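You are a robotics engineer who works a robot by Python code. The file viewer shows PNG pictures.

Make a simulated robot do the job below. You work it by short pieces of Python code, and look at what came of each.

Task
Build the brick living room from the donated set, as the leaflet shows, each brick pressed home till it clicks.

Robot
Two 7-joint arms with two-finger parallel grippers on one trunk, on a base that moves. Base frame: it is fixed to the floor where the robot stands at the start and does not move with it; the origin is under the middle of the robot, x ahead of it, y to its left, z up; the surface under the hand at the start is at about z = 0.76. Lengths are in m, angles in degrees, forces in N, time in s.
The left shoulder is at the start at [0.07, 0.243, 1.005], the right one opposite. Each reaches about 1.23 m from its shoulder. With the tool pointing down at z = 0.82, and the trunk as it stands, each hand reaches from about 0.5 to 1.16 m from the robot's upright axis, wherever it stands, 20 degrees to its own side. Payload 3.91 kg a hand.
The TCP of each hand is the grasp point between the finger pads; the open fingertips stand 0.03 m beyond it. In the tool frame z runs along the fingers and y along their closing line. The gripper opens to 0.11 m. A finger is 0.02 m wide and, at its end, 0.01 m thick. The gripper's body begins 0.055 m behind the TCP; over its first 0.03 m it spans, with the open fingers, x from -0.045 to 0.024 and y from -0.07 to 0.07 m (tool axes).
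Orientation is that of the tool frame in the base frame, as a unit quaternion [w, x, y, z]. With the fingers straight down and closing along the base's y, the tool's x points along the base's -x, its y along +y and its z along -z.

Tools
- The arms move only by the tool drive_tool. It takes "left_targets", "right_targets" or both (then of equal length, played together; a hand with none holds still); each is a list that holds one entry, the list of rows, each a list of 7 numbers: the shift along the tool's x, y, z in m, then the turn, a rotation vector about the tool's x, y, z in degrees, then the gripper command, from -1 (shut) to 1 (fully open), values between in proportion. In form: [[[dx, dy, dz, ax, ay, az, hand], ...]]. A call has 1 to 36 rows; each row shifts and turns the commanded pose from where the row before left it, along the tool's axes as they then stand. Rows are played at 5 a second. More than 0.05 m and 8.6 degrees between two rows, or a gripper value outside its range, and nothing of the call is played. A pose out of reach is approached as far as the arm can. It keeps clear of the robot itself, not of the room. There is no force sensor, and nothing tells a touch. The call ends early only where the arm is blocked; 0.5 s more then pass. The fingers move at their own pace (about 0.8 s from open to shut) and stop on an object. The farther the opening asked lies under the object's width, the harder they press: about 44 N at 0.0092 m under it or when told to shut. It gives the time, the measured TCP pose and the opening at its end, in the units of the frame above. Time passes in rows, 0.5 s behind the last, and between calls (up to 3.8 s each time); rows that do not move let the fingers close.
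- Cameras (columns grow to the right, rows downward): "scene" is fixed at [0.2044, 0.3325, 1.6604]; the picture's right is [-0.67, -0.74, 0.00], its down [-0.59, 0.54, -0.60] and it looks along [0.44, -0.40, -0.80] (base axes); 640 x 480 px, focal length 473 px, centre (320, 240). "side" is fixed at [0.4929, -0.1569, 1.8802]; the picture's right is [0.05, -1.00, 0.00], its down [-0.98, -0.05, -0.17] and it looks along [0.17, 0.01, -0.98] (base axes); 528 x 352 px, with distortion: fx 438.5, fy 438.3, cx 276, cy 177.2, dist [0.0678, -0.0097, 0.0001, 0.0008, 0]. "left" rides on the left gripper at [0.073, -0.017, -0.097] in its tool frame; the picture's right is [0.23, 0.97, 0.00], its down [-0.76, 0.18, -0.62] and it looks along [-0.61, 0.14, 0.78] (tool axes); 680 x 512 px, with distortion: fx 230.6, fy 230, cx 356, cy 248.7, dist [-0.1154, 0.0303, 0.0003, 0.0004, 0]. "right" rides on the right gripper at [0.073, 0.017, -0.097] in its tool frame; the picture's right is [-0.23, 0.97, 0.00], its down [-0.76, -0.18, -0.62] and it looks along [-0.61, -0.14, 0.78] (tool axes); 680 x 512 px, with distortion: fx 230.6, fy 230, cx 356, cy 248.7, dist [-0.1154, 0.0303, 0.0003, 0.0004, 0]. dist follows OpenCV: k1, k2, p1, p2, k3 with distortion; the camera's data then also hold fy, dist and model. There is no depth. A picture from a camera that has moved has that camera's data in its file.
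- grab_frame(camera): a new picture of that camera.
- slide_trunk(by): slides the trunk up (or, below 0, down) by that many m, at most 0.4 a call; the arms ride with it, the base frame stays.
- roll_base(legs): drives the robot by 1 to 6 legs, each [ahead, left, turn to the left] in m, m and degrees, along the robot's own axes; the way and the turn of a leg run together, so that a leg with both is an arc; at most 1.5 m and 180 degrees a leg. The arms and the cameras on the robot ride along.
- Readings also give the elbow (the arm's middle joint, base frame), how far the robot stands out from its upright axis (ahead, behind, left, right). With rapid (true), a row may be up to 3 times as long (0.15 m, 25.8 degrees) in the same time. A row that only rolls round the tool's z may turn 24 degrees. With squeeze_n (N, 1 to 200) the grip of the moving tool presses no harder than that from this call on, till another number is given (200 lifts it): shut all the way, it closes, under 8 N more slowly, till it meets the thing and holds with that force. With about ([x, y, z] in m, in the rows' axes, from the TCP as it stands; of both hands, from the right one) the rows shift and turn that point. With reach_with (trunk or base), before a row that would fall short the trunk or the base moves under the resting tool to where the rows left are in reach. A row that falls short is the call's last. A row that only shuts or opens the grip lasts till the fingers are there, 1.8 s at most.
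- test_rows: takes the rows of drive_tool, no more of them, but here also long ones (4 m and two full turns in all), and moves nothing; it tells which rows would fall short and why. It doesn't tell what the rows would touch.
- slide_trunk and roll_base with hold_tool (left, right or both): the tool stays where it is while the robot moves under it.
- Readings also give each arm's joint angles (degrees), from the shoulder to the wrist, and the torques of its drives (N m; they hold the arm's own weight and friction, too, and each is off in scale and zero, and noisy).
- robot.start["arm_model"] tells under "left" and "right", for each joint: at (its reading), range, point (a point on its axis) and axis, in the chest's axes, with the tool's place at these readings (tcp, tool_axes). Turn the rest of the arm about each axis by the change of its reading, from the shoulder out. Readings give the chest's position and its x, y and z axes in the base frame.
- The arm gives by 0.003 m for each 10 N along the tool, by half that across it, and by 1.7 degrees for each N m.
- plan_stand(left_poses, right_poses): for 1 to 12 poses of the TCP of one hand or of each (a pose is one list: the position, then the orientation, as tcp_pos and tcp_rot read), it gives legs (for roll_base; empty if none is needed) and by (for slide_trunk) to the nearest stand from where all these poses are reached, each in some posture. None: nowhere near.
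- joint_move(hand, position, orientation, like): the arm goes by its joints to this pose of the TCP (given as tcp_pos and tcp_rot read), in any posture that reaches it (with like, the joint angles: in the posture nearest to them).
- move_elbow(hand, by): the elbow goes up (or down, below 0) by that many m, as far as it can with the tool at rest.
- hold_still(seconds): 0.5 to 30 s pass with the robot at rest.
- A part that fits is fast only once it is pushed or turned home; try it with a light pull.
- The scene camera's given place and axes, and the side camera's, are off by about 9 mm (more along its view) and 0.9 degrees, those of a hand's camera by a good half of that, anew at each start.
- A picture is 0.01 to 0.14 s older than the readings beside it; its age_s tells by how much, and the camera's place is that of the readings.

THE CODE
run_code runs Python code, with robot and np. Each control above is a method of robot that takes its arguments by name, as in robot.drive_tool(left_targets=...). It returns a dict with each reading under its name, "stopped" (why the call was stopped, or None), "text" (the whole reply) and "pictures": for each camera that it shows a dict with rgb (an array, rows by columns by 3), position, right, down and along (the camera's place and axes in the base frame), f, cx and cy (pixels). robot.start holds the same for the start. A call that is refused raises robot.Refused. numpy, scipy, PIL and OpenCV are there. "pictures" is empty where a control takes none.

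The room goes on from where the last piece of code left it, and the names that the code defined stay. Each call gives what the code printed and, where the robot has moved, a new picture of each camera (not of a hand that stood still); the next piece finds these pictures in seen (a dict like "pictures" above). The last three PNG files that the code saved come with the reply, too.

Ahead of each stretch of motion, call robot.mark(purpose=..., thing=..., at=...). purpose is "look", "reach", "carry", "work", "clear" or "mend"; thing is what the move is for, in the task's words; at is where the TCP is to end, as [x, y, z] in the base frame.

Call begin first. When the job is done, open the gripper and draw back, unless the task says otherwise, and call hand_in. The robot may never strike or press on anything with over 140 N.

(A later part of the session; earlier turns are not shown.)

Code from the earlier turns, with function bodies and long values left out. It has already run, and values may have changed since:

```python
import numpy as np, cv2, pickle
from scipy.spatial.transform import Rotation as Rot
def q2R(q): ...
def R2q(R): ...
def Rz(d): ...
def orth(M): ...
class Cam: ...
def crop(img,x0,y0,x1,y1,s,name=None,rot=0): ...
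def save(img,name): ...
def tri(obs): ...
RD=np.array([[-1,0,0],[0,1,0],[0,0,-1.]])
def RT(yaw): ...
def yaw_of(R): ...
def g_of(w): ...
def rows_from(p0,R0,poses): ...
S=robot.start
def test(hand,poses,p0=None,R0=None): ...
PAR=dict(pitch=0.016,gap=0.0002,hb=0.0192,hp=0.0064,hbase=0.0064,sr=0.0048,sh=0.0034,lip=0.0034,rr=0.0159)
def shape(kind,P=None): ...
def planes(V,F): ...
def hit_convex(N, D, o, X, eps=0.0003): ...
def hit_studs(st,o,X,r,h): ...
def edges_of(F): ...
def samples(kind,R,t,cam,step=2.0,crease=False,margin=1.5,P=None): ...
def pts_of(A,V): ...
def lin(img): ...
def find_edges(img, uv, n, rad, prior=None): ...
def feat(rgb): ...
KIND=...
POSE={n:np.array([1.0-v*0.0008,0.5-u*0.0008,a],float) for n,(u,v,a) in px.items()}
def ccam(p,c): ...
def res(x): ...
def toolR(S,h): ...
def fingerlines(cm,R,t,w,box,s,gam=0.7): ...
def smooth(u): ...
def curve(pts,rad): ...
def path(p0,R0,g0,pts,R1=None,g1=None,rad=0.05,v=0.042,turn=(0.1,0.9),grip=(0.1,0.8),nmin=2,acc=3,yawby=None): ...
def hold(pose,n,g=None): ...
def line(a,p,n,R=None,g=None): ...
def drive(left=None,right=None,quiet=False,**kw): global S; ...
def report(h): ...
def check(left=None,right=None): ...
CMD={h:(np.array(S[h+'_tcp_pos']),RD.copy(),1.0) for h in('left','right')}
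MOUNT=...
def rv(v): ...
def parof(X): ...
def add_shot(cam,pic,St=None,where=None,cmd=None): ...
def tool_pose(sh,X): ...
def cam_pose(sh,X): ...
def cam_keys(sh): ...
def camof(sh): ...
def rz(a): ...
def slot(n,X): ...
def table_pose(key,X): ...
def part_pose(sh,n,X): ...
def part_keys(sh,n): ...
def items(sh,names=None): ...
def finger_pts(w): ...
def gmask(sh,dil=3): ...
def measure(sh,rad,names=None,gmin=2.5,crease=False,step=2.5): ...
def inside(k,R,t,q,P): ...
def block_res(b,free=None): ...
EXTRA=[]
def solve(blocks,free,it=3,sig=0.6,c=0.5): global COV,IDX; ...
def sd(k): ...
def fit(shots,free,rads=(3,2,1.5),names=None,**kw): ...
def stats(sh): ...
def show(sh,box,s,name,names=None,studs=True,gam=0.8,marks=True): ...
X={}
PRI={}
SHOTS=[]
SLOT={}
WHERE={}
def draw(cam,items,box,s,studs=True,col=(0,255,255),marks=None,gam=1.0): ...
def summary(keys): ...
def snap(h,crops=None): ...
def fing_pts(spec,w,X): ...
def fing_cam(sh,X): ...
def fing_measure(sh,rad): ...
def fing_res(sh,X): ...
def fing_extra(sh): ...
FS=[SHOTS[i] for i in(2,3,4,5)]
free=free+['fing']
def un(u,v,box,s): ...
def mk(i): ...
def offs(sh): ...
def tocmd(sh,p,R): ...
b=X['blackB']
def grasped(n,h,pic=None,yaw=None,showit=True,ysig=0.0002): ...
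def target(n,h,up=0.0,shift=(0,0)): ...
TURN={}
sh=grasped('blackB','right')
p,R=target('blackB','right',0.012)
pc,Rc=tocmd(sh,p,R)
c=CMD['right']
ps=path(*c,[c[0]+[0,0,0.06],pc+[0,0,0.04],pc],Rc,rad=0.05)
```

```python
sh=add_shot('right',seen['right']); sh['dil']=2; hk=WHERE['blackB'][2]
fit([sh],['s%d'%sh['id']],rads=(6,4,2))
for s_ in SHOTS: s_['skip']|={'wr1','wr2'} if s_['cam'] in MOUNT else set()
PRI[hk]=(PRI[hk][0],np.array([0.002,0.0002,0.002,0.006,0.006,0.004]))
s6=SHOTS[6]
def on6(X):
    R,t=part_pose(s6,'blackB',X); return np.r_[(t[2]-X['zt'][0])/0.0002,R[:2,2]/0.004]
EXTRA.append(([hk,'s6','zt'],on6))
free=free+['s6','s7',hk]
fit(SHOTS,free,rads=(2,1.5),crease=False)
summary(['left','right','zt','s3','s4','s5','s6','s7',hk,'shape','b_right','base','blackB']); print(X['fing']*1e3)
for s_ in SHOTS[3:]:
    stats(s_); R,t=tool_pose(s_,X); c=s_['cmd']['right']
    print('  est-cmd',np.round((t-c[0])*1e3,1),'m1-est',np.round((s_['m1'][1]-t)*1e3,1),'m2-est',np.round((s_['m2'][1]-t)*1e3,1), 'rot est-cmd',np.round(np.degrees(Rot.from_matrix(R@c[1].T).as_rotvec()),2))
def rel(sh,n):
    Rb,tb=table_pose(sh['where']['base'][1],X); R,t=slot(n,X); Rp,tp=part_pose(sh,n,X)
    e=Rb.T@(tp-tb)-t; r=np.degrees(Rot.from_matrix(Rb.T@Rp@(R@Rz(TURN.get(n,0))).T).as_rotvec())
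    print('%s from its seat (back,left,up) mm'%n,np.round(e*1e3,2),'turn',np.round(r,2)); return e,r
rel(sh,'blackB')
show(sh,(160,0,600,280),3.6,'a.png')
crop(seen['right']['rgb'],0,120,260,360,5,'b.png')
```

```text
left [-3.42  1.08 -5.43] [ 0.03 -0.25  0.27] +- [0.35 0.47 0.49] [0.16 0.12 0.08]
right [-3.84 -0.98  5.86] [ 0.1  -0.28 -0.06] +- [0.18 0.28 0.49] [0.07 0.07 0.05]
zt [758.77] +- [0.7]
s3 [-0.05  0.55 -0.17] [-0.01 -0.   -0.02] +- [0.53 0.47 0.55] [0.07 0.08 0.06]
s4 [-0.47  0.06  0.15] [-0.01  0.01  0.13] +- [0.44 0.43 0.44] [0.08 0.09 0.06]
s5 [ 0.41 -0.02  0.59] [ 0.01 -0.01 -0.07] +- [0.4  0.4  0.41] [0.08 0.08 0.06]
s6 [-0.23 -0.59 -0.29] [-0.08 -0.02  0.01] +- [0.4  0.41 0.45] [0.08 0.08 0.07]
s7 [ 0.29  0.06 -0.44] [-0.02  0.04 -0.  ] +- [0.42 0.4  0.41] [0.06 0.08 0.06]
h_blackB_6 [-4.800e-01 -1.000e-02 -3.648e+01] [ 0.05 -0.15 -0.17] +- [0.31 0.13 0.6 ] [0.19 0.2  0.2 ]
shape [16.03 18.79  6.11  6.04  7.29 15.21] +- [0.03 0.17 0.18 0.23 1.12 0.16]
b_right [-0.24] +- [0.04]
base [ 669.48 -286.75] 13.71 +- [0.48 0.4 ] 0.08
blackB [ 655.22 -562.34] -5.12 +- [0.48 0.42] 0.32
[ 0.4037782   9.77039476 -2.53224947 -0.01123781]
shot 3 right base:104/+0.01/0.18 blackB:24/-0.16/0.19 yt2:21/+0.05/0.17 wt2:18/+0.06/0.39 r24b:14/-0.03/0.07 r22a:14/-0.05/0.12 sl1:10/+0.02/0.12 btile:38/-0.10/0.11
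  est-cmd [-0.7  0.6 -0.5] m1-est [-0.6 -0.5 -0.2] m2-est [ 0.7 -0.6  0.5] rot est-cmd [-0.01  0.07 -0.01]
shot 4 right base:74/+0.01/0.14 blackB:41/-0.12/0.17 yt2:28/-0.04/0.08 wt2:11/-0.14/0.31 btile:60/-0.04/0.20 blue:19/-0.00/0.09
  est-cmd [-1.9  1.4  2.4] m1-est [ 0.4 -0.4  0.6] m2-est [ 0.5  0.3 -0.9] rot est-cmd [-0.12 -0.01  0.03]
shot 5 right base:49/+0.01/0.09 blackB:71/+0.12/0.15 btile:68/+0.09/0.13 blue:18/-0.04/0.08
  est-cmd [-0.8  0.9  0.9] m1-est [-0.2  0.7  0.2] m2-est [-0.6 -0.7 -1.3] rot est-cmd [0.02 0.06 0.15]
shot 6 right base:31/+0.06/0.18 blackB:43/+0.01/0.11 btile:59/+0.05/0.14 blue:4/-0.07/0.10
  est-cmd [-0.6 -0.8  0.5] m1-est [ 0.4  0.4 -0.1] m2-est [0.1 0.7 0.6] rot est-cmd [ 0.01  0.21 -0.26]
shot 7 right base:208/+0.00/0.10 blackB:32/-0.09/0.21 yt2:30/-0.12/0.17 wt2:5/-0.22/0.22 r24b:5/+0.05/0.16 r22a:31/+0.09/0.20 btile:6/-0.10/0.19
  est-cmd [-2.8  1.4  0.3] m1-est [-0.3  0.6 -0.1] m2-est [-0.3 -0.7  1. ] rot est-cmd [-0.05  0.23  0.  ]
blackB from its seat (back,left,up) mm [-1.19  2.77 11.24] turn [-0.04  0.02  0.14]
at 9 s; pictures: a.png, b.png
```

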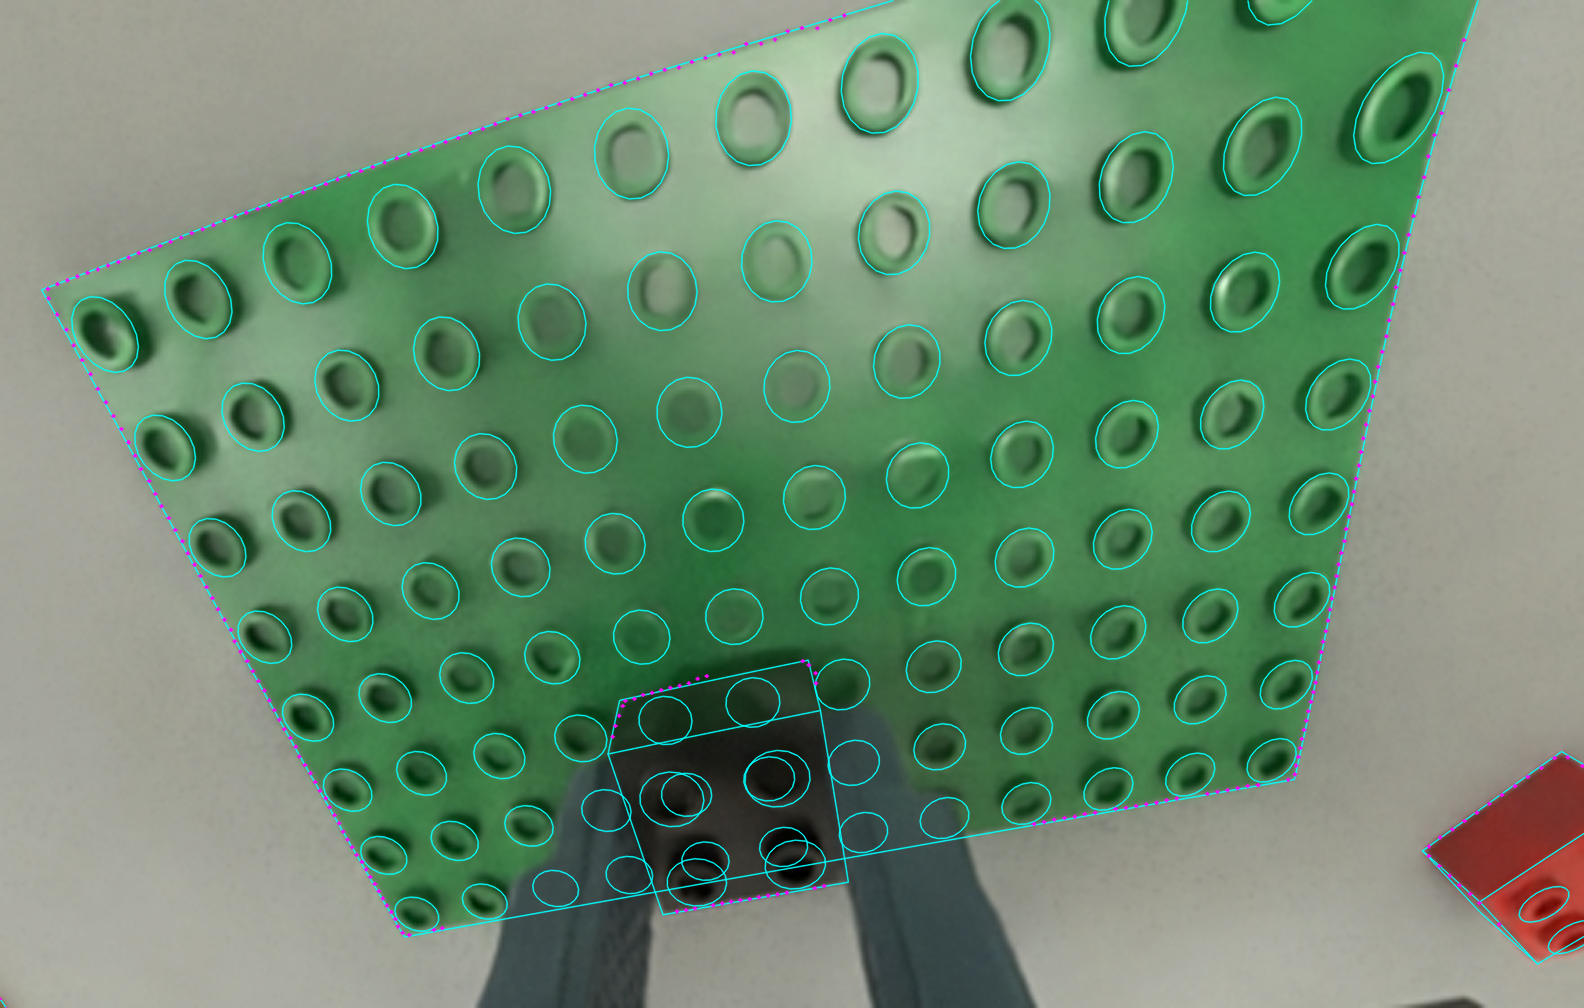

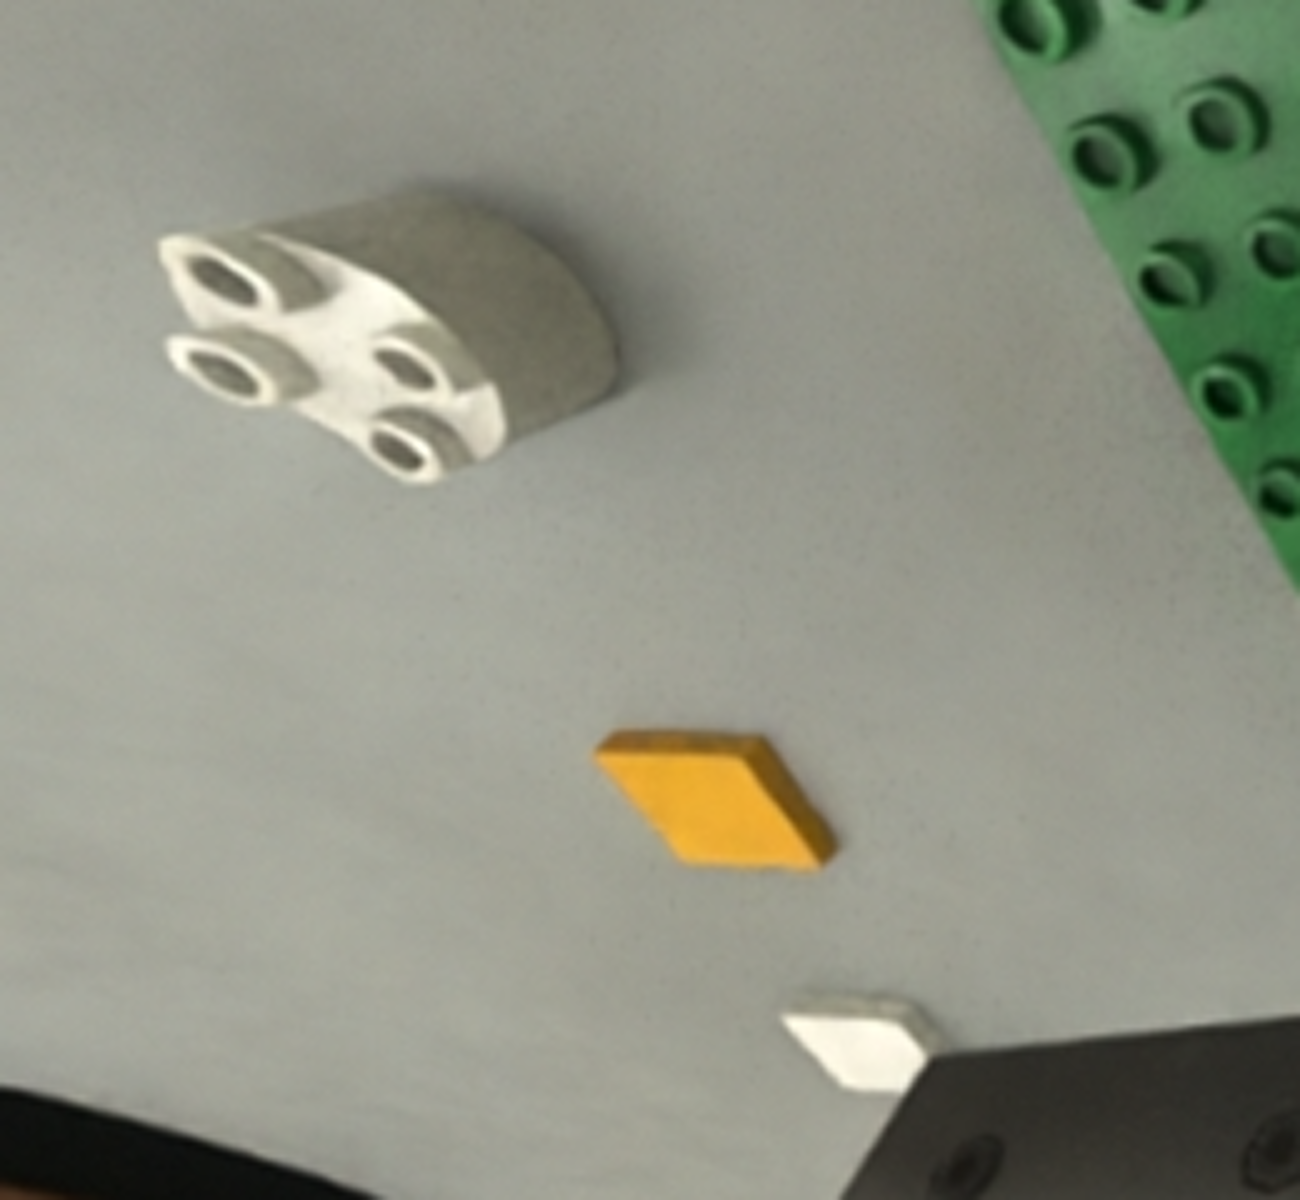

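```python
X['shape'][:4]=[0.016,0.0192,0.0064,0.0064]; X['shape'][5]=0.0159
PRI['shape']=(X['shape'].copy(),np.array([0.00001,0.00001,0.00001,0.00001,0.003,0.00001]))
fit(SHOTS,free,rads=(1.5,))
summary(['left','right','zt','s6','s7',hk,'shape','b_right','base']); rel(sh,'blackB')
ims=[]
for hh in(0.0034,0.0046):
    PAR['sh']=hh; PAR['sr']=0.0047
    ims.append(np.concatenate([draw(camof(sh),[items(sh)['base']],(170,60,270,160),7,gam=0.8),draw(camof(SHOTS[5]),[items(SHOTS[5])['base']],(580,70,680,170),7,gam=0.8)],1))
save(np.concatenate(ims,0),'a.png')
```

```text
left [-3.4   1.08 -5.56] [ 0.02 -0.26  0.27] +- [0.34 0.47 0.49] [0.16 0.12 0.08]
right [-3.79 -0.98  5.8 ] [ 0.09 -0.3  -0.07] +- [0.18 0.28 0.49] [0.07 0.07 0.05]
zt [758.71] +- [0.63]
s6 [-0.23 -0.6  -0.09] [-0.12 -0.02  0.01] +- [0.4  0.38 0.42] [0.08 0.08 0.07]
s7 [ 0.34  0.02 -0.46] [-0.01  0.04  0.  ] +- [0.41 0.37 0.39] [0.06 0.08 0.06]
h_blackB_6 [-4.40e-01 -3.00e-02 -3.68e+01] [ 0.08 -0.15 -0.17] +- [0.29 0.13 0.55] [0.19 0.2  0.2 ]
shape [16.   19.2   6.4   6.4   8.36 15.9 ] +- [0.01 0.01 0.01 0.01 1.1  0.01]
b_right [-0.27] +- [0.04]
base [ 669.46 -286.82] 13.7 +- [0.47 0.37] 0.07
blackB from its seat (back,left,up) mm [-1.01  2.75 10.62] turn [0.01 0.02 0.16]
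at 9 s; pictures: a.png
```

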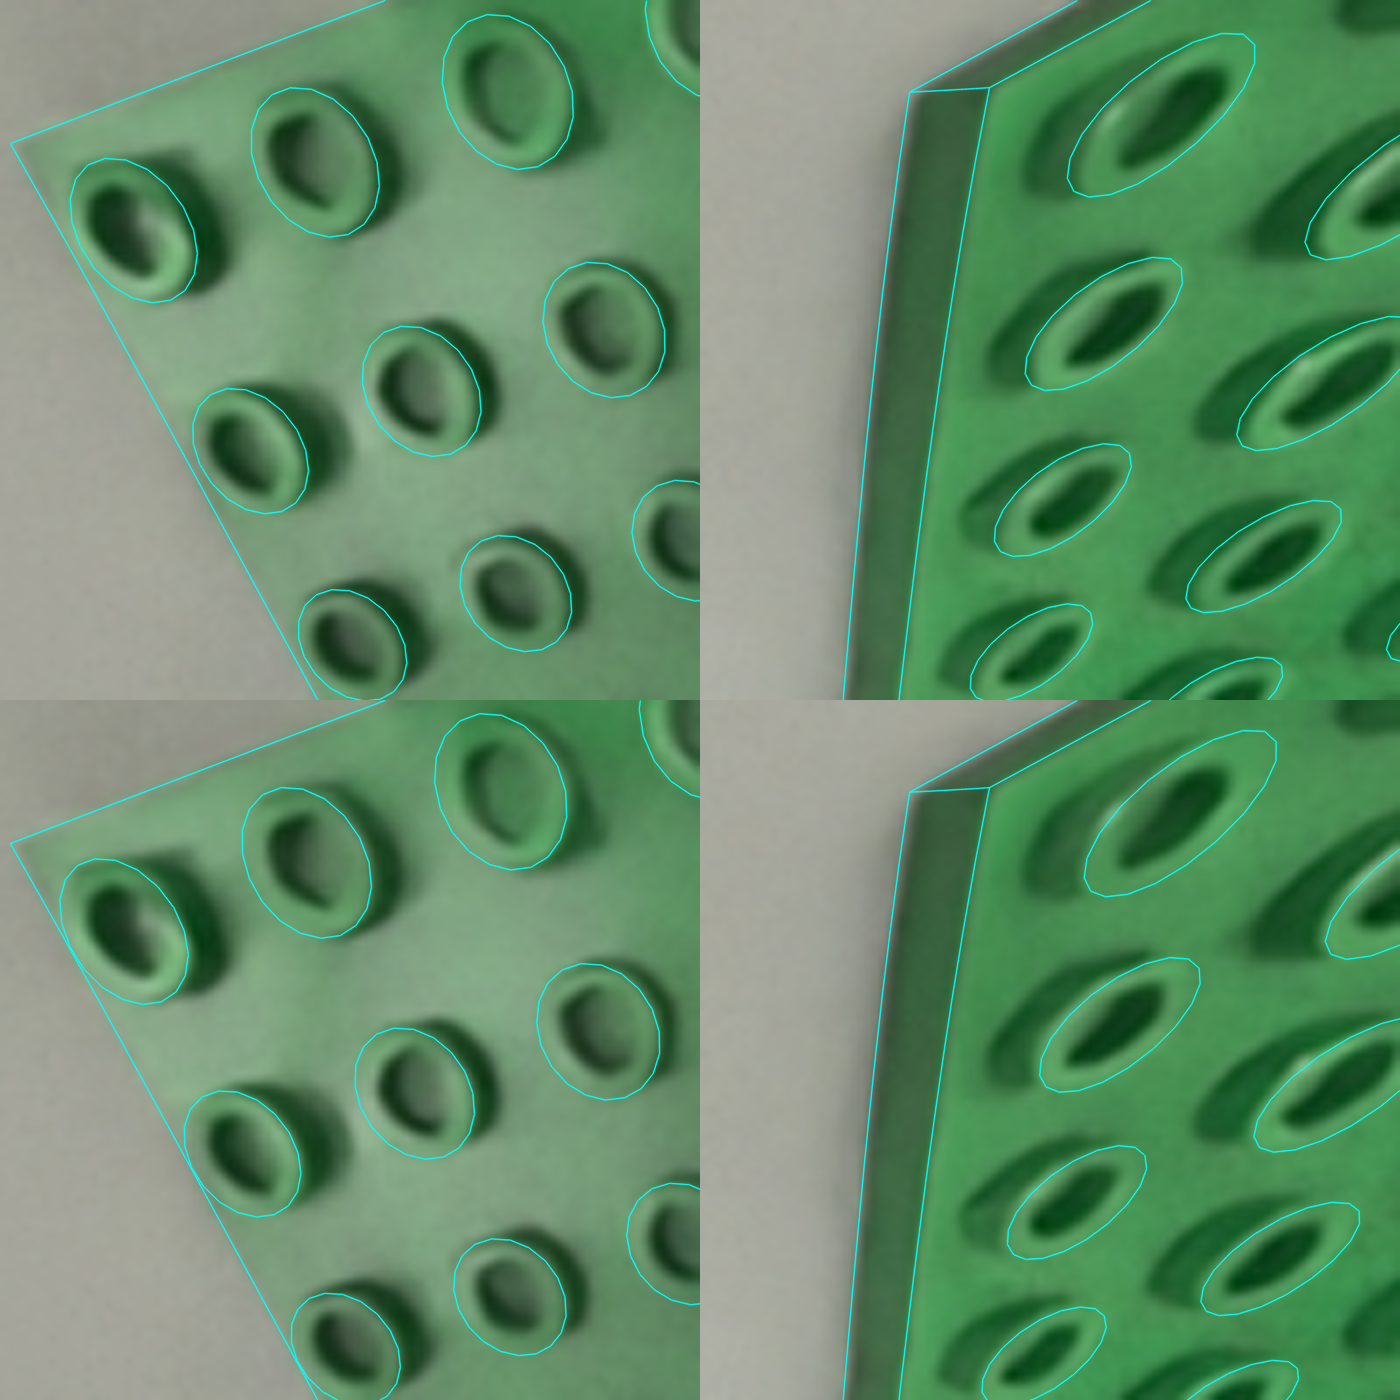

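```python
PAR['sh']=0.0034; PAR['sr']=0.0048
def look(h,n=None,pic=None,box=(240,100,520,300),s=5,name='a.png',freeheld=True,extra=(),names=None,quiet=False):
    sh=add_shot(h,pic or seen[h]); sh['dil']=2; sk='s%d'%sh['id']; sh['skip']={'wr1','wr2'}-{n}
    held=n is not None and WHERE[n][0]=='held'
    if held: sh['skip']|={n}
    fit([sh],[sk],rads=(5,3),names=names); sh['skip']-={n}
    fr=[sk]+list(extra)+([WHERE[n][2]] if held and freeheld else [])
    fit([sh],fr,rads=(2,1.5),names=names)
    if not quiet: summary(fr); stats(sh)
    R,t=tool_pose(sh,X); c=sh['cmd'][h]
    print('est-cmd',np.round((t-c[0])*1e3,2),np.round(np.degrees(Rot.from_matrix(R@c[1].T).as_rotvec()),2))
    if held: sh['rel']=rel(sh,n)
    if name: show(sh,box,s,name,gam=0.7)
    return sh
pc,Rc=tocmd(sh,*target('blackB','right',0.005))
c=CMD['right']; print((pc-c[0])*1e3)
drive(right=line(c,pc,2,Rc))
```

```text
[ 1.62441761 -2.43281305 -5.61646947]
5 right t=9.5 cmd [ 0.7076 -0.2959  0.8066] yaw 13.86 | read-cmd mm [-3.3  1.6  1.3] rot [-0.05  0.19  0.15] w 0.03 q [89.4, 58.6, -88.9, 114.3, -90.5, 90.6, -138.2]
at 9 s; pictures: scene, right, side
```

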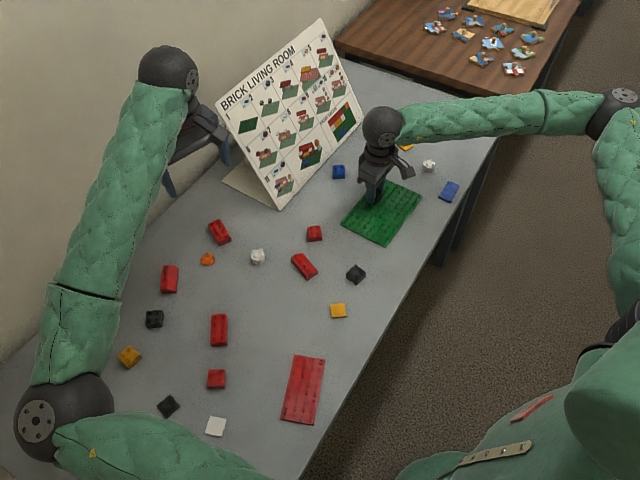

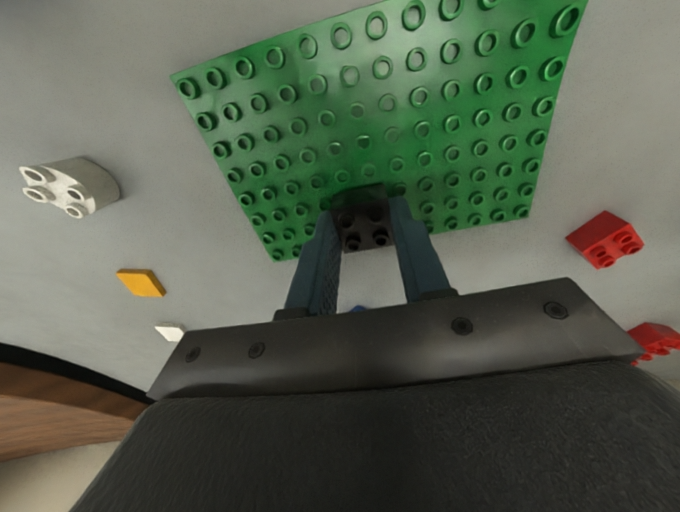

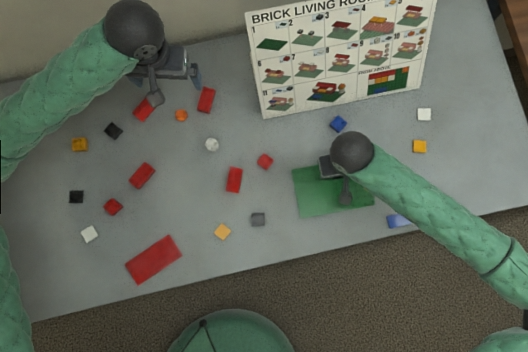

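```python
PRI[hk]=(X[hk].copy(),np.array([0.0003,0.0002,0.0003,0.004,0.004,0.003]))
sh=look('right','blackB')
print(S['right_joint torques'])
```

```text
s8 [ 0.85 -0.72 -0.31] [0.05 0.11 0.03] +- [0.05 0.07 0.05] [0.03 0.04 0.02]
h_blackB_6 [ -0.47  -0.   -36.76] [ 0.06 -0.16 -0.18] +- [0.14 0.15 0.15] [0.16 0.16 0.17]
shot 8 right base:199/+0.03/0.12 blackB:30/-0.08/0.17 yt2:30/-0.16/0.19 wt2:6/-0.05/0.13 r24b:5/+0.08/0.13 r22a:32/+0.09/0.16
est-cmd [-2.4   0.73  0.64] [0.01 0.26 0.13]
blackB from its seat (back,left,up) mm [ 0.13 -0.61  5.38] turn [0.03 0.02 0.12]
[37.05, 1.33, 19.2, -0.27, -0.15, 0.54, -0.72]
at 9 s; pictures: a.png
```

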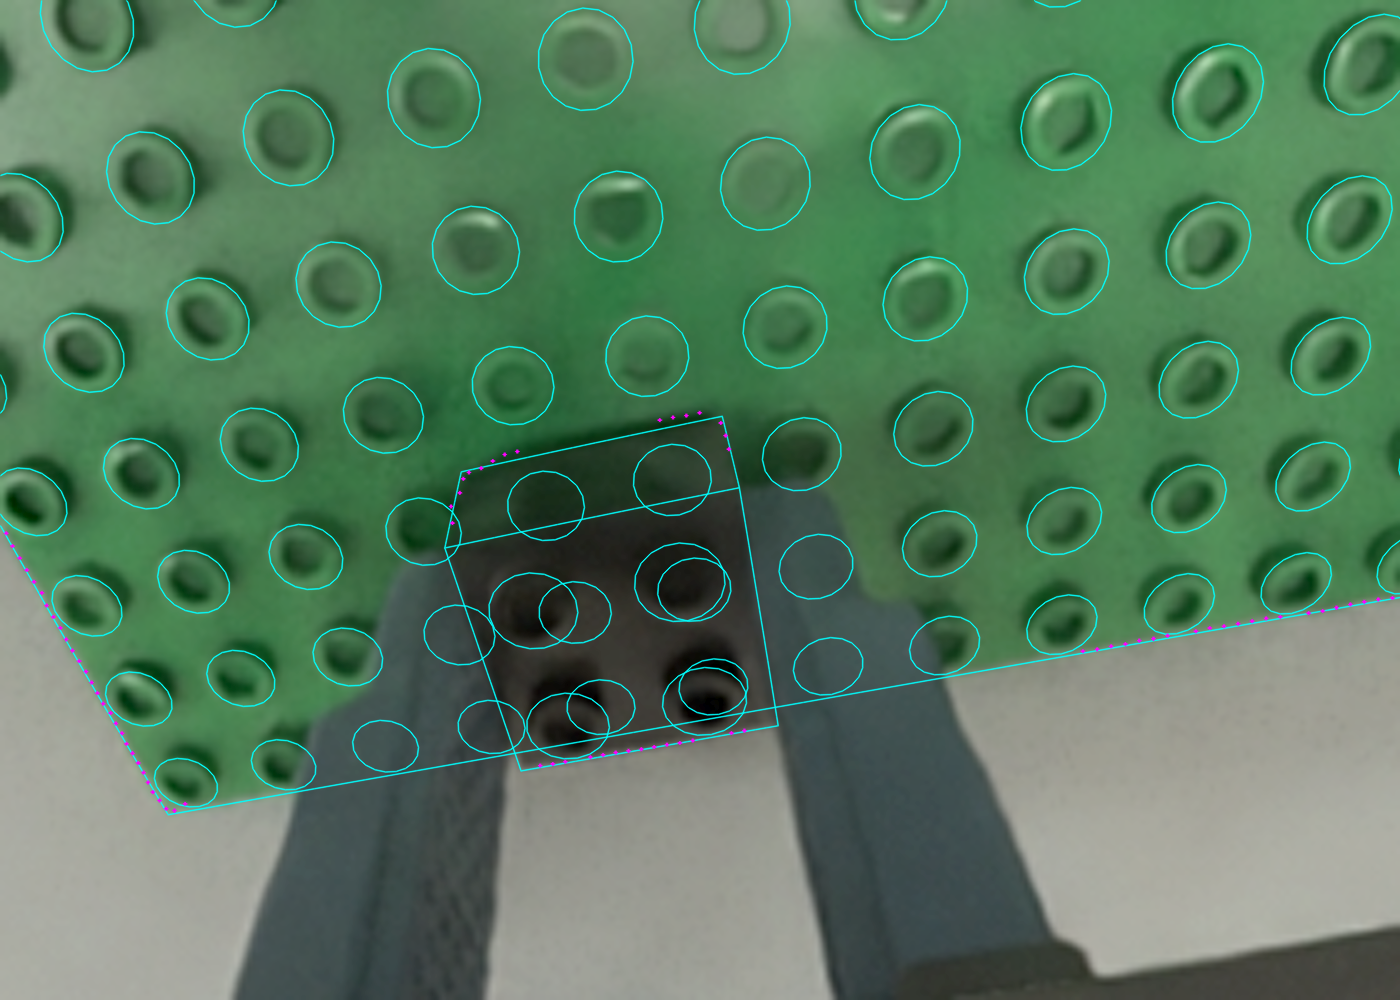

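```python
robot.mark(purpose='work',thing='black brick (sofa leg): press home',at=[float(v) for v in target('blackB','right')[0]])
pc,Rc=tocmd(sh,*target('blackB','right',0.003))
c=CMD['right']
ps=line(c,pc,1,Rc); ps+=line(ps[-1],pc-[0,0,0.009],4)
drive(right=ps); print(S['right_joint torques'])
```

```text
6 right t=10.7 cmd [ 0.7073 -0.2953  0.7952] yaw 13.74 | read-cmd mm [-3.1  1.1  6.6] rot [-0.02  0.22  0.27] w 0.03 q [88.9, 58.4, -89.0, 114.3, -90.9, 90.2, -138.2]
[30.66, 0.72, 14.73, -0.96, -0.38, 0.37, -0.46]
at 11 s; pictures: scene, right, side
```

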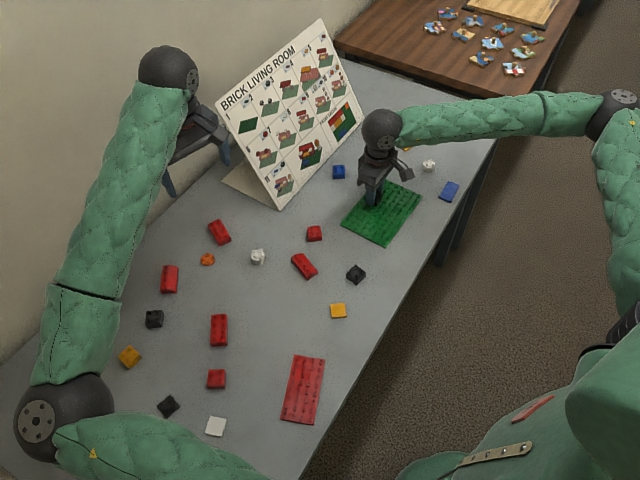

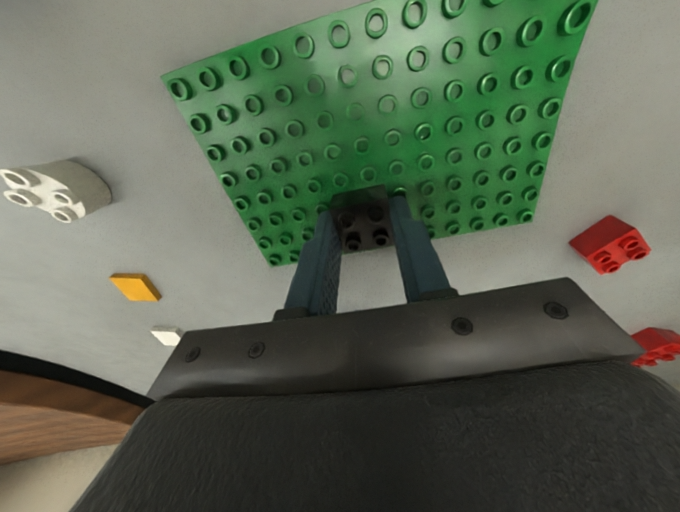

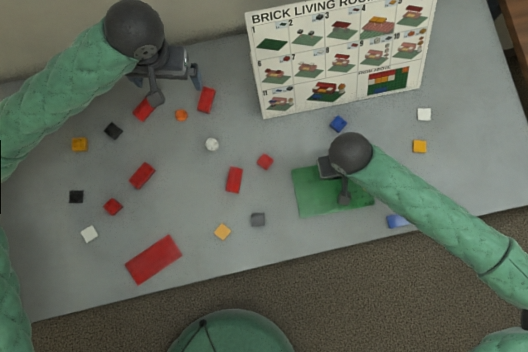

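```python
sh=look('right','blackB')
```

```text
s9 [ 0.74 -0.52 -0.58] [0.14 0.07 0.12] +- [0.05 0.07 0.04] [0.03 0.04 0.02]
h_blackB_6 [-3.500e-01 -3.000e-02 -3.667e+01] [ 0.06 -0.15 -0.17] +- [0.11 0.14 0.15] [0.16 0.16 0.16]
shot 9 right base:193/+0.01/0.13 blackB:39/-0.18/0.18 yt2:30/-0.04/0.12 wt2:5/-0.15/0.33 r24b:5/+0.51/0.51 r22a:34/+0.14/0.20
est-cmd [-2.32  0.67  6.36] [0.13 0.26 0.35]
blackB from its seat (back,left,up) mm [ 0.2  -0.04 -0.19] turn [ 0.11 -0.02  0.22]
at 11 s; pictures: a.png
```

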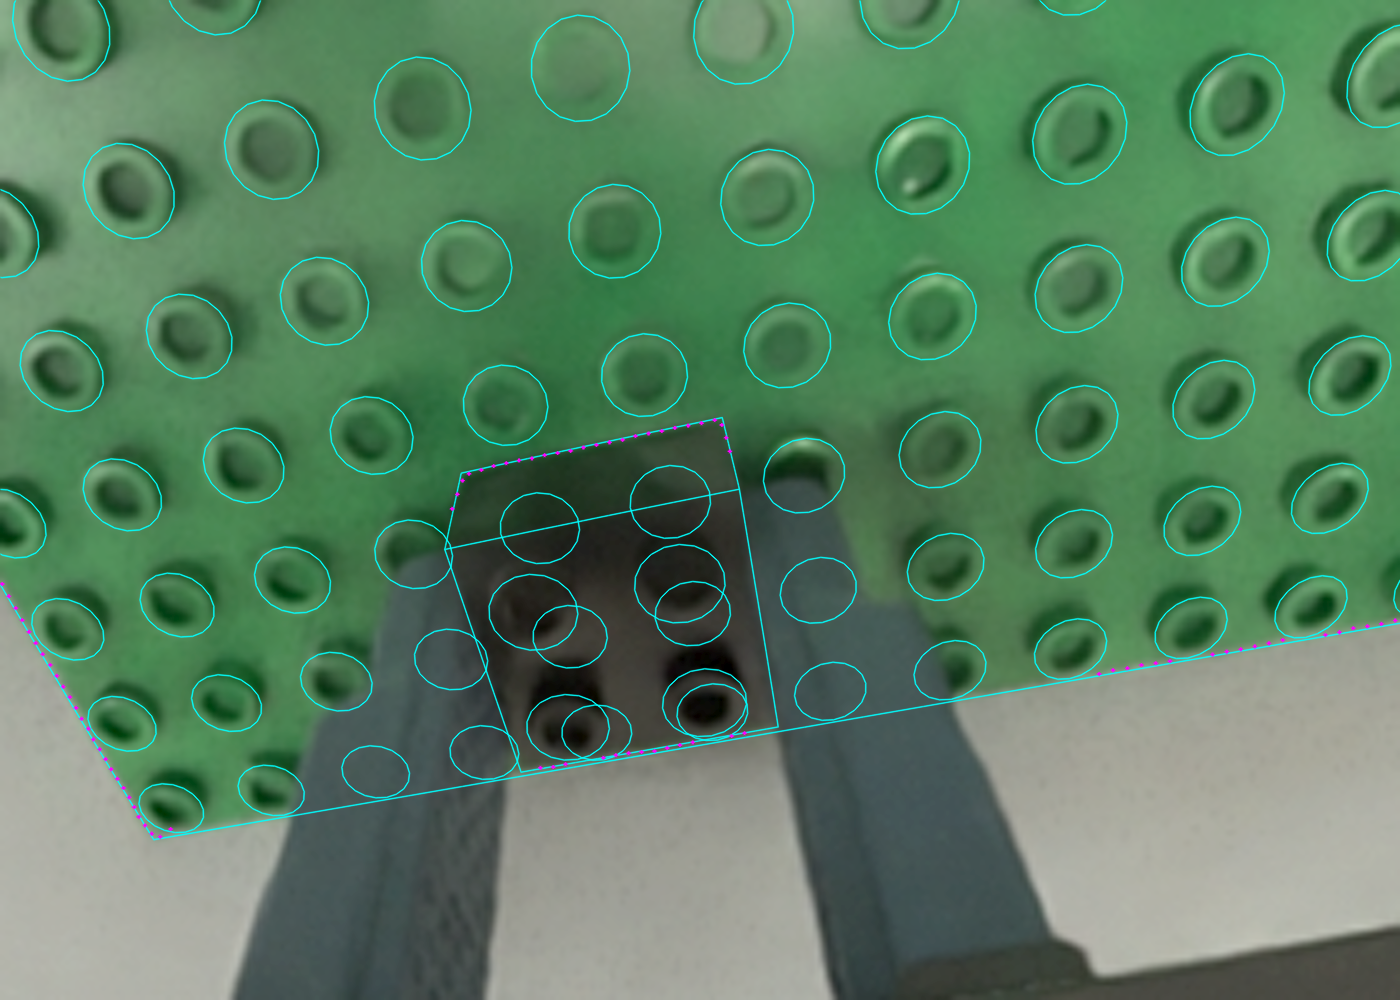

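```python
robot.mark(purpose='work',thing='black brick (sofa leg): light pull',at=[float(v) for v in target('blackB','right',0.002)[0]])
c=CMD['right']
drive(right=line(c,c[0]+[0,0,0.0080],2)); print(S['right_joint torques'])
```

```text
7 right t=11.5 cmd [ 0.7073 -0.2953  0.8032] yaw 13.74 | read-cmd mm [-1.9  1.3  2.4] rot [-0.02  0.22  0.27] w 0.03 q [89.1, 58.5, -88.7, 114.3, -90.8, 90.5, -138.2]
[37.9, 1.43, 18.47, -1.66, 0.06, 0.4, -0.53]
at 11 s; pictures: scene, right, side
```

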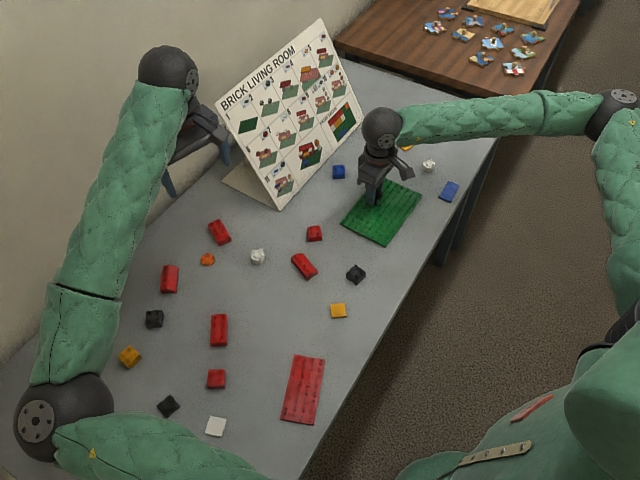

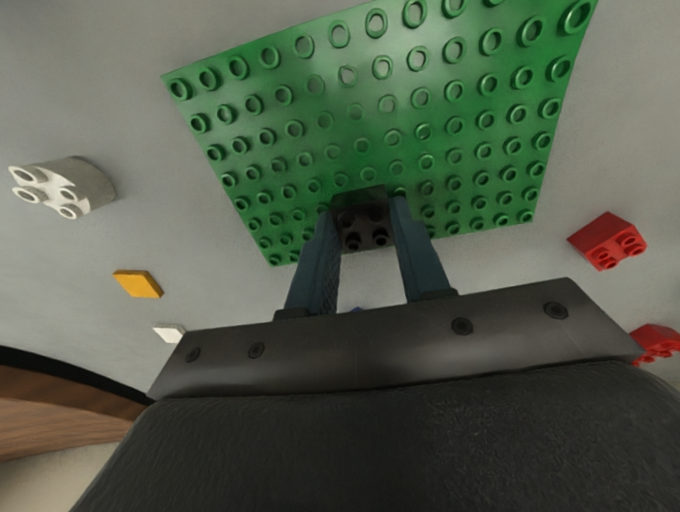

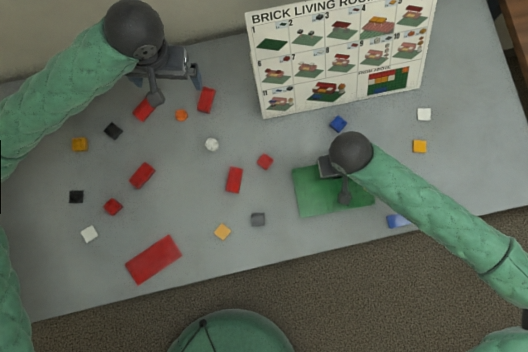

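```python
sh=look('right','blackB',box=(0,0,680,320),s=2.4)
```

```text
s10 [-0.2   0.7  -1.35] [-0.1  -0.29 -0.1 ] +- [0.07 0.12 0.09] [0.04 0.06 0.03]
h_blackB_6 [ -0.33  -0.05 -36.66] [ 0.05 -0.15 -0.15] +- [0.11 0.14 0.15] [0.16 0.16 0.16]
shot 10 right base:151/-0.28/0.44 blackB:40/-0.17/0.19 yt2:30/-0.09/0.95 wt2:5/-0.17/0.17 r24b:6/-0.66/0.71 r22a:30/-0.84/0.96
est-cmd [-2.44  2.11  0.44] [-0.13 -0.14  0.12]
blackB from its seat (back,left,up) mm [0.66 1.16 1.89] turn [-0.24 -0.35  0.02]
at 11 s; pictures: a.png
```

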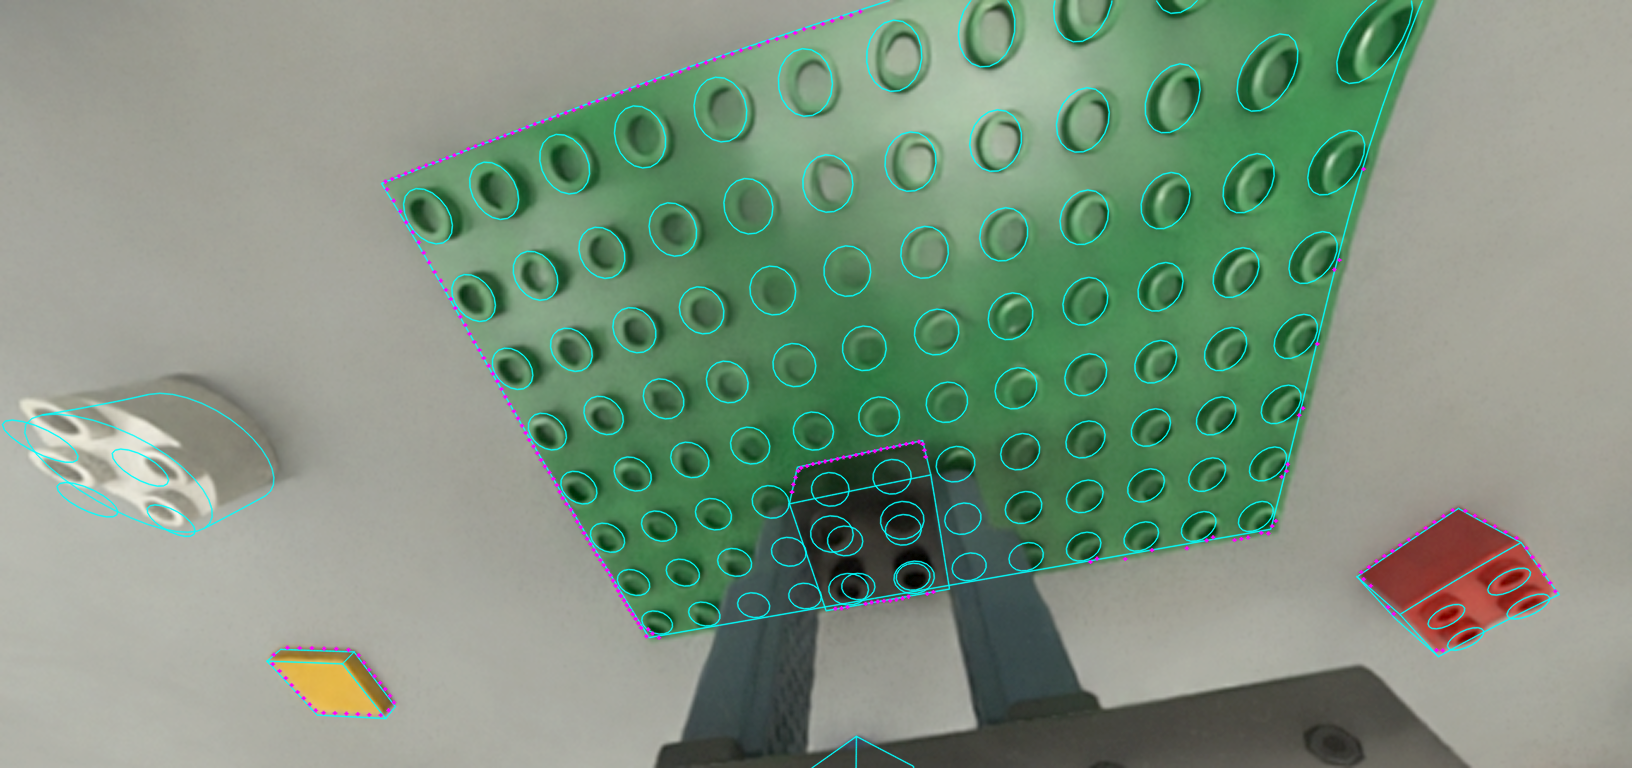

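```python
def built(): return ['base']+[n for n,w in WHERE.items() if w[0]=='built']
def loose_(): return [n for n,w in WHERE.items() if w[0]=='table' and n not in('base','wr1','wr2')]
def pulled(h,n,pic=None,name=None,box=(140,20,620,320)):
    sh=add_shot(h,pic or seen[h]); sh['dil']=2; sk='s%d'%sh['id']
    PRI[sk]=(np.zeros(6),np.r_[[0.0012]*3,[0.002]*3])
    fit([sh],[sk],rads=(4,2,1.5),names=loose_()); t1=tool_pose(sh,X)[1]; s1=sd(sk)[2]; sh['off']=offs(sh)
    prev=[s for s in SHOTS[:-1] if s['cam']==h][-1]; Rp,tp=tool_pose(prev,X)
    X[sk]=np.r_[tp-sh['t0'],Rot.from_matrix(Rp@sh['R0'].T).as_rotvec()]; PRI[sk]=(X[sk].copy(),np.r_[[0.004]*3,[0.015]*3])
    fit([sh],[sk],rads=(4,3),names=built()); fit([sh],[sk,WHERE[n][2]],rads=(2,1.5),names=built()+[n]); t2=tool_pose(sh,X)[1]
    stats(sh); sh['rel']=rel(sh,n); sh['lift']=t1[2]-tp[2]
    print('hand rose over the table by %.2f +- %.2f mm, over the model by %.2f mm'%((t1[2]-tp[2])*1e3,s1*1e3,(t2[2]-tp[2])*1e3))
    if name: show(sh,box,3,name,gam=0.7,names=built()+[n])
    return sh
SHOTS.pop()
sh=pulled('right','blackB')
def letgo(h,n,down,w,up=0.05,thing='',pre=None,away=(0,0)):
    c=CMD[h]; ps=pre or (line(c,c[0]-[0,0,down],1) if down else [])
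    a=ps[-1] if ps else c
    ps+=hold(a,1,g_of(w)); a=ps[-1]
    ps+=path(*a,[a[0]+[0,0,up*0.7],a[0]+[away[0],away[1],up]],v=0.025,acc=2)
    robot.mark(purpose='clear',thing=thing,at=[float(v) for v in ps[-1][0]])
    drive(**{h:ps}); WHERE[n]=('built',)
OFF={'right':np.array([-0.0018,0.0008,0.0007]),'left':np.zeros(3)}
def pickpose(n,tip,yaw,off=(0,0)):
    b=X[WHERE[n][1]]; o=rz(b[2])@[off[0],off[1],0]
    return np.array([b[0],b[1],X['zt'][0]+0.03+tip])+o,RT(np.degrees(b[2])+yaw)
letgo('right','blackB',0.003,0.044,thing='black brick (sofa leg)')
p,R=pickpose('blackA',0.007,0); p=p-OFF['right']; c=CMD['right']
ps=path(*c,[[p[0],p[1],c[0][2]+0.005],p],R,g_of(0.052),rad=0.05)
robot.mark(purpose='reach',thing='black brick (sofa leg)',at=[float(v) for v in p])
ps+=hold(ps[-1],1)+hold(ps[-1],1,g_of(0.021))
print(len(ps),np.round(X['blackA'],4))
if check(right=ps): drive(right=ps)
```

```text
shot 10 right base:192/+0.01/0.11 blackB:40/-0.17/0.19
blackB from its seat (back,left,up) mm [ 0.24 -0.25 -0.26] turn [0.23 0.08 0.18]
hand rose over the table by 3.12 +- 0.14 mm, over the model by -0.08 mm
8 right t=13.2 cmd [ 0.7073 -0.2953  0.8502] yaw 13.74 | read-cmd mm [-1.7 -0.2  0.8] rot [ 0.09  0.23 -0.3 ] w 0.0445 q [91.4, 58.5, -86.9, 114.2, -88.0, 93.4, -137.7]
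12 [ 0.5762 -0.1016  0.082 ]
9 right t=16.1 cmd [ 0.578  -0.1024  0.795 ] yaw 4.70 | read-cmd mm [-2.   1.5  2.4] rot [ 0.01 -0.23  0.  ] w 0.0303 q [89.9, 44.4, -90.5, 129.1, -91.2, 89.5, -99.9]
at 16 s; pictures: scene, right, side
```

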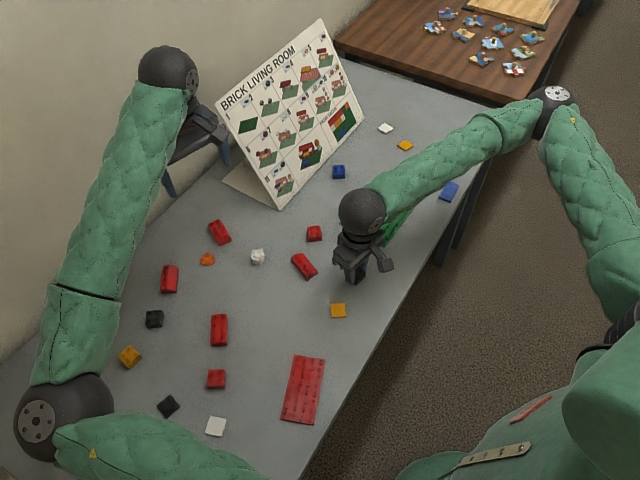

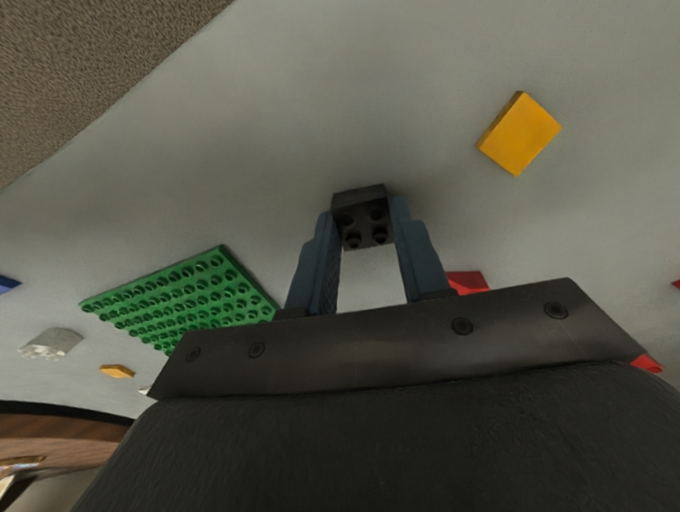

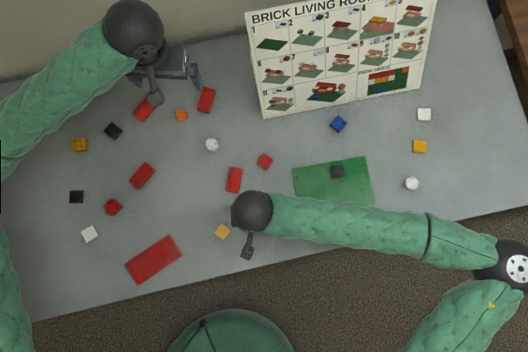

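```python
# freeze the calibration; keep each loose part's estimate as a prior
EXTRA[:]=[fing_extra(s_) for s_ in FS]+[([hk,'s6','zt'],on6)]
fit(SHOTS[:10],free+['s8','s9'],rads=(1.5,))
summary(['left','right','zt','shape','b_right','base'])
for n in POSE:
    s_=sd(n); PRI[n]=(X[n].copy(),np.array([max(s_[0],0.0005),max(s_[1],0.0005),max(s_[2],0.004)]))
EXTRA[:]=[]
NB=[0]
def newbase(sig=(0.001,0.001,0.012)):
    NB[0]+=1; k='base%d'%NB[0]; X[k]=X[WHERE['base'][1]].copy(); PRI[k]=(X[k].copy(),np.array(sig)); WHERE['base']=('table',k); return k
def tablekeys(sh): return [w[1] for n,w in sh['where'].items() if w[0]=='table' and n not in sh['skip']]
def keep(keys):
    for k in keys:
        if k in IDX and len(X[k])==3:
            s_=sd(k); PRI[k]=(X[k].copy(),np.array([max(s_[0],0.0004),max(s_[1],0.0004),max(s_[2],0.003)]))
def grasped(n,h,pic=None,yaw=None,showit=True,ysig=0.0002,box=(250,120,480,290),crease=False):
    pic=pic or seen[h]; key='h_%s_%d'%(n,len(SHOTS)); b=X[WHERE[n][1]].copy()
    sh=add_shot(h,pic); sh['skip']={n,'wr1','wr2'}; sk='s%d'%sh['id']; tk=tablekeys(sh)
    fit([sh],[sk]+tk,rads=(4,2,1.5)); sh['skip']-={n}
    R,t=tool_pose(sh,X); Ru=R@RD; rnd=KIND[n][0] in('round','rplate')
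    rl=np.degrees(b[2])-yaw_of(R); q=90*np.round(rl/90) if yaw is None else yaw
    d=Ru.T@(np.array([b[0],b[1],X['zt'][0]])-t); print('before closing: part in hand',np.round(d*1e3,2),'rel yaw %.2f'%(rl-q))
    X[key]=np.r_[d[0],0,d[2],0,0,np.radians(rl-q) if rnd else 0.]; PRI[key]=(X[key].copy(),np.array([0.002,ysig,0.002,0.01,0.02,0.004 if not rnd else 0.02]))
    WHERE[n]=('held',h,key,q); sh['where']=dict(WHERE); sh['dil']=2
    def on(X):
        R,t=part_pose(sh,n,X); return np.r_[(t[2]-X['zt'][0])/0.0002,R[:2,2]/0.004]
    EXTRA.append(([key,sk],on))
    try: fit([sh],[sk,key]+tk,rads=(4,2,1.5),crease=crease)
    finally: EXTRA.pop()
    keep(tk); summary([sk,key]); stats(sh); print('est-cmd',np.round(offs(sh)[0]*1e3,2),'tips over table %.2f'%((tool_pose(sh,X)[1][2]-0.03-X['zt'][0])*1e3))
    PRI[key]=(X[key].copy(),np.array([0.0004,ysig,0.0004,0.005,0.008,0.004 if not rnd else 0.02]))
    if showit: show(sh,box,5,'g.png',gam=0.6)
    return sh
newbase()
sh=grasped('blackA','right'); summary([WHERE['base'][1]])
def carry(h,n,up,thing,lift=0.05,over=0.04,shift=(0,0),off=None,other=None,via=(),yawby=None,run=True,turn=(0.1,0.85)):
    p,R=target(n,h,up,shift); p=p-(OFF[h] if off is None else off); c=CMD[h]
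    top=max(c[0][2]+lift,p[2]+over)
    ps=path(*c,[[c[0][0],c[0][1],top]]+list(via)+[[p[0],p[1],top],p],R,rad=0.045,yawby=yawby,turn=turn)
    a={h:ps}; a.update(other or {})
    ok=check(**a); print('rows',len(ps),'to',np.round(p,4),'yaw %.1f'%yaw_of(R))
    if ok and run:
        robot.mark(purpose='carry',thing=thing,at=[float(v) for v in target(n,h)[0]]); drive(**a)
    return ps
carry('right','blackA',0.009,'black brick (sofa leg)');
```

```text
left [-3.41  1.15 -5.44] [ 0.06 -0.26  0.27] +- [0.34 0.44 0.39] [0.15 0.12 0.08]
right [-3.97 -0.86  5.95] [ 0.15 -0.23 -0.07] +- [0.15 0.21 0.31] [0.06 0.06 0.05]
zt [758.84] +- [0.42]
shape [16.   19.2   6.4   6.4   8.41 15.9 ] +- [0.01 0.01 0.01 0.01 1.1  0.01]
b_right [-0.29] +- [0.03]
base [ 669.13 -286.61] 13.72 +- [0.37 0.31] 0.07
before closing: part in hand [  0.26  -0.09 -39.47] rel yaw 0.02
s11 [-0.14 -0.34  0.68] [ 0.   -0.01  0.01] +- [0.41 0.42 0.19] [0.05 0.09 0.07]
h_blackA_11 [  0.05  -0.   -39.49] [-0.04  0.24 -0.07] +- [0.16 0.14 0.24] [0.21 0.24 0.21]
shot 11 right base:62/+0.00/0.18 blackA:43/+0.01/0.10 yt1:69/+0.05/0.08 yt2:14/-0.07/0.12 btile:4/-0.25/0.32
est-cmd [-2.56  1.    3.31] tips over table 9.48
base1 [ 670.86 -287.22] 13.21 +- [0.37 0.44] 0.12
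rows 9 to [ 0.6853 -0.2029  0.813 ] yaw 13.3
10 right t=18.3 cmd [ 0.6853 -0.2029  0.813 ] yaw 13.28 | read-cmd mm [-0.7 -0.   2.8] rot [-0.05 -0.12 -0.18] w 0.0303 q [89.9, 51.5, -88.3, 117.5, -90.1, 91.1, -127.1]
at 18 s; pictures: scene, right, side, g.png
```

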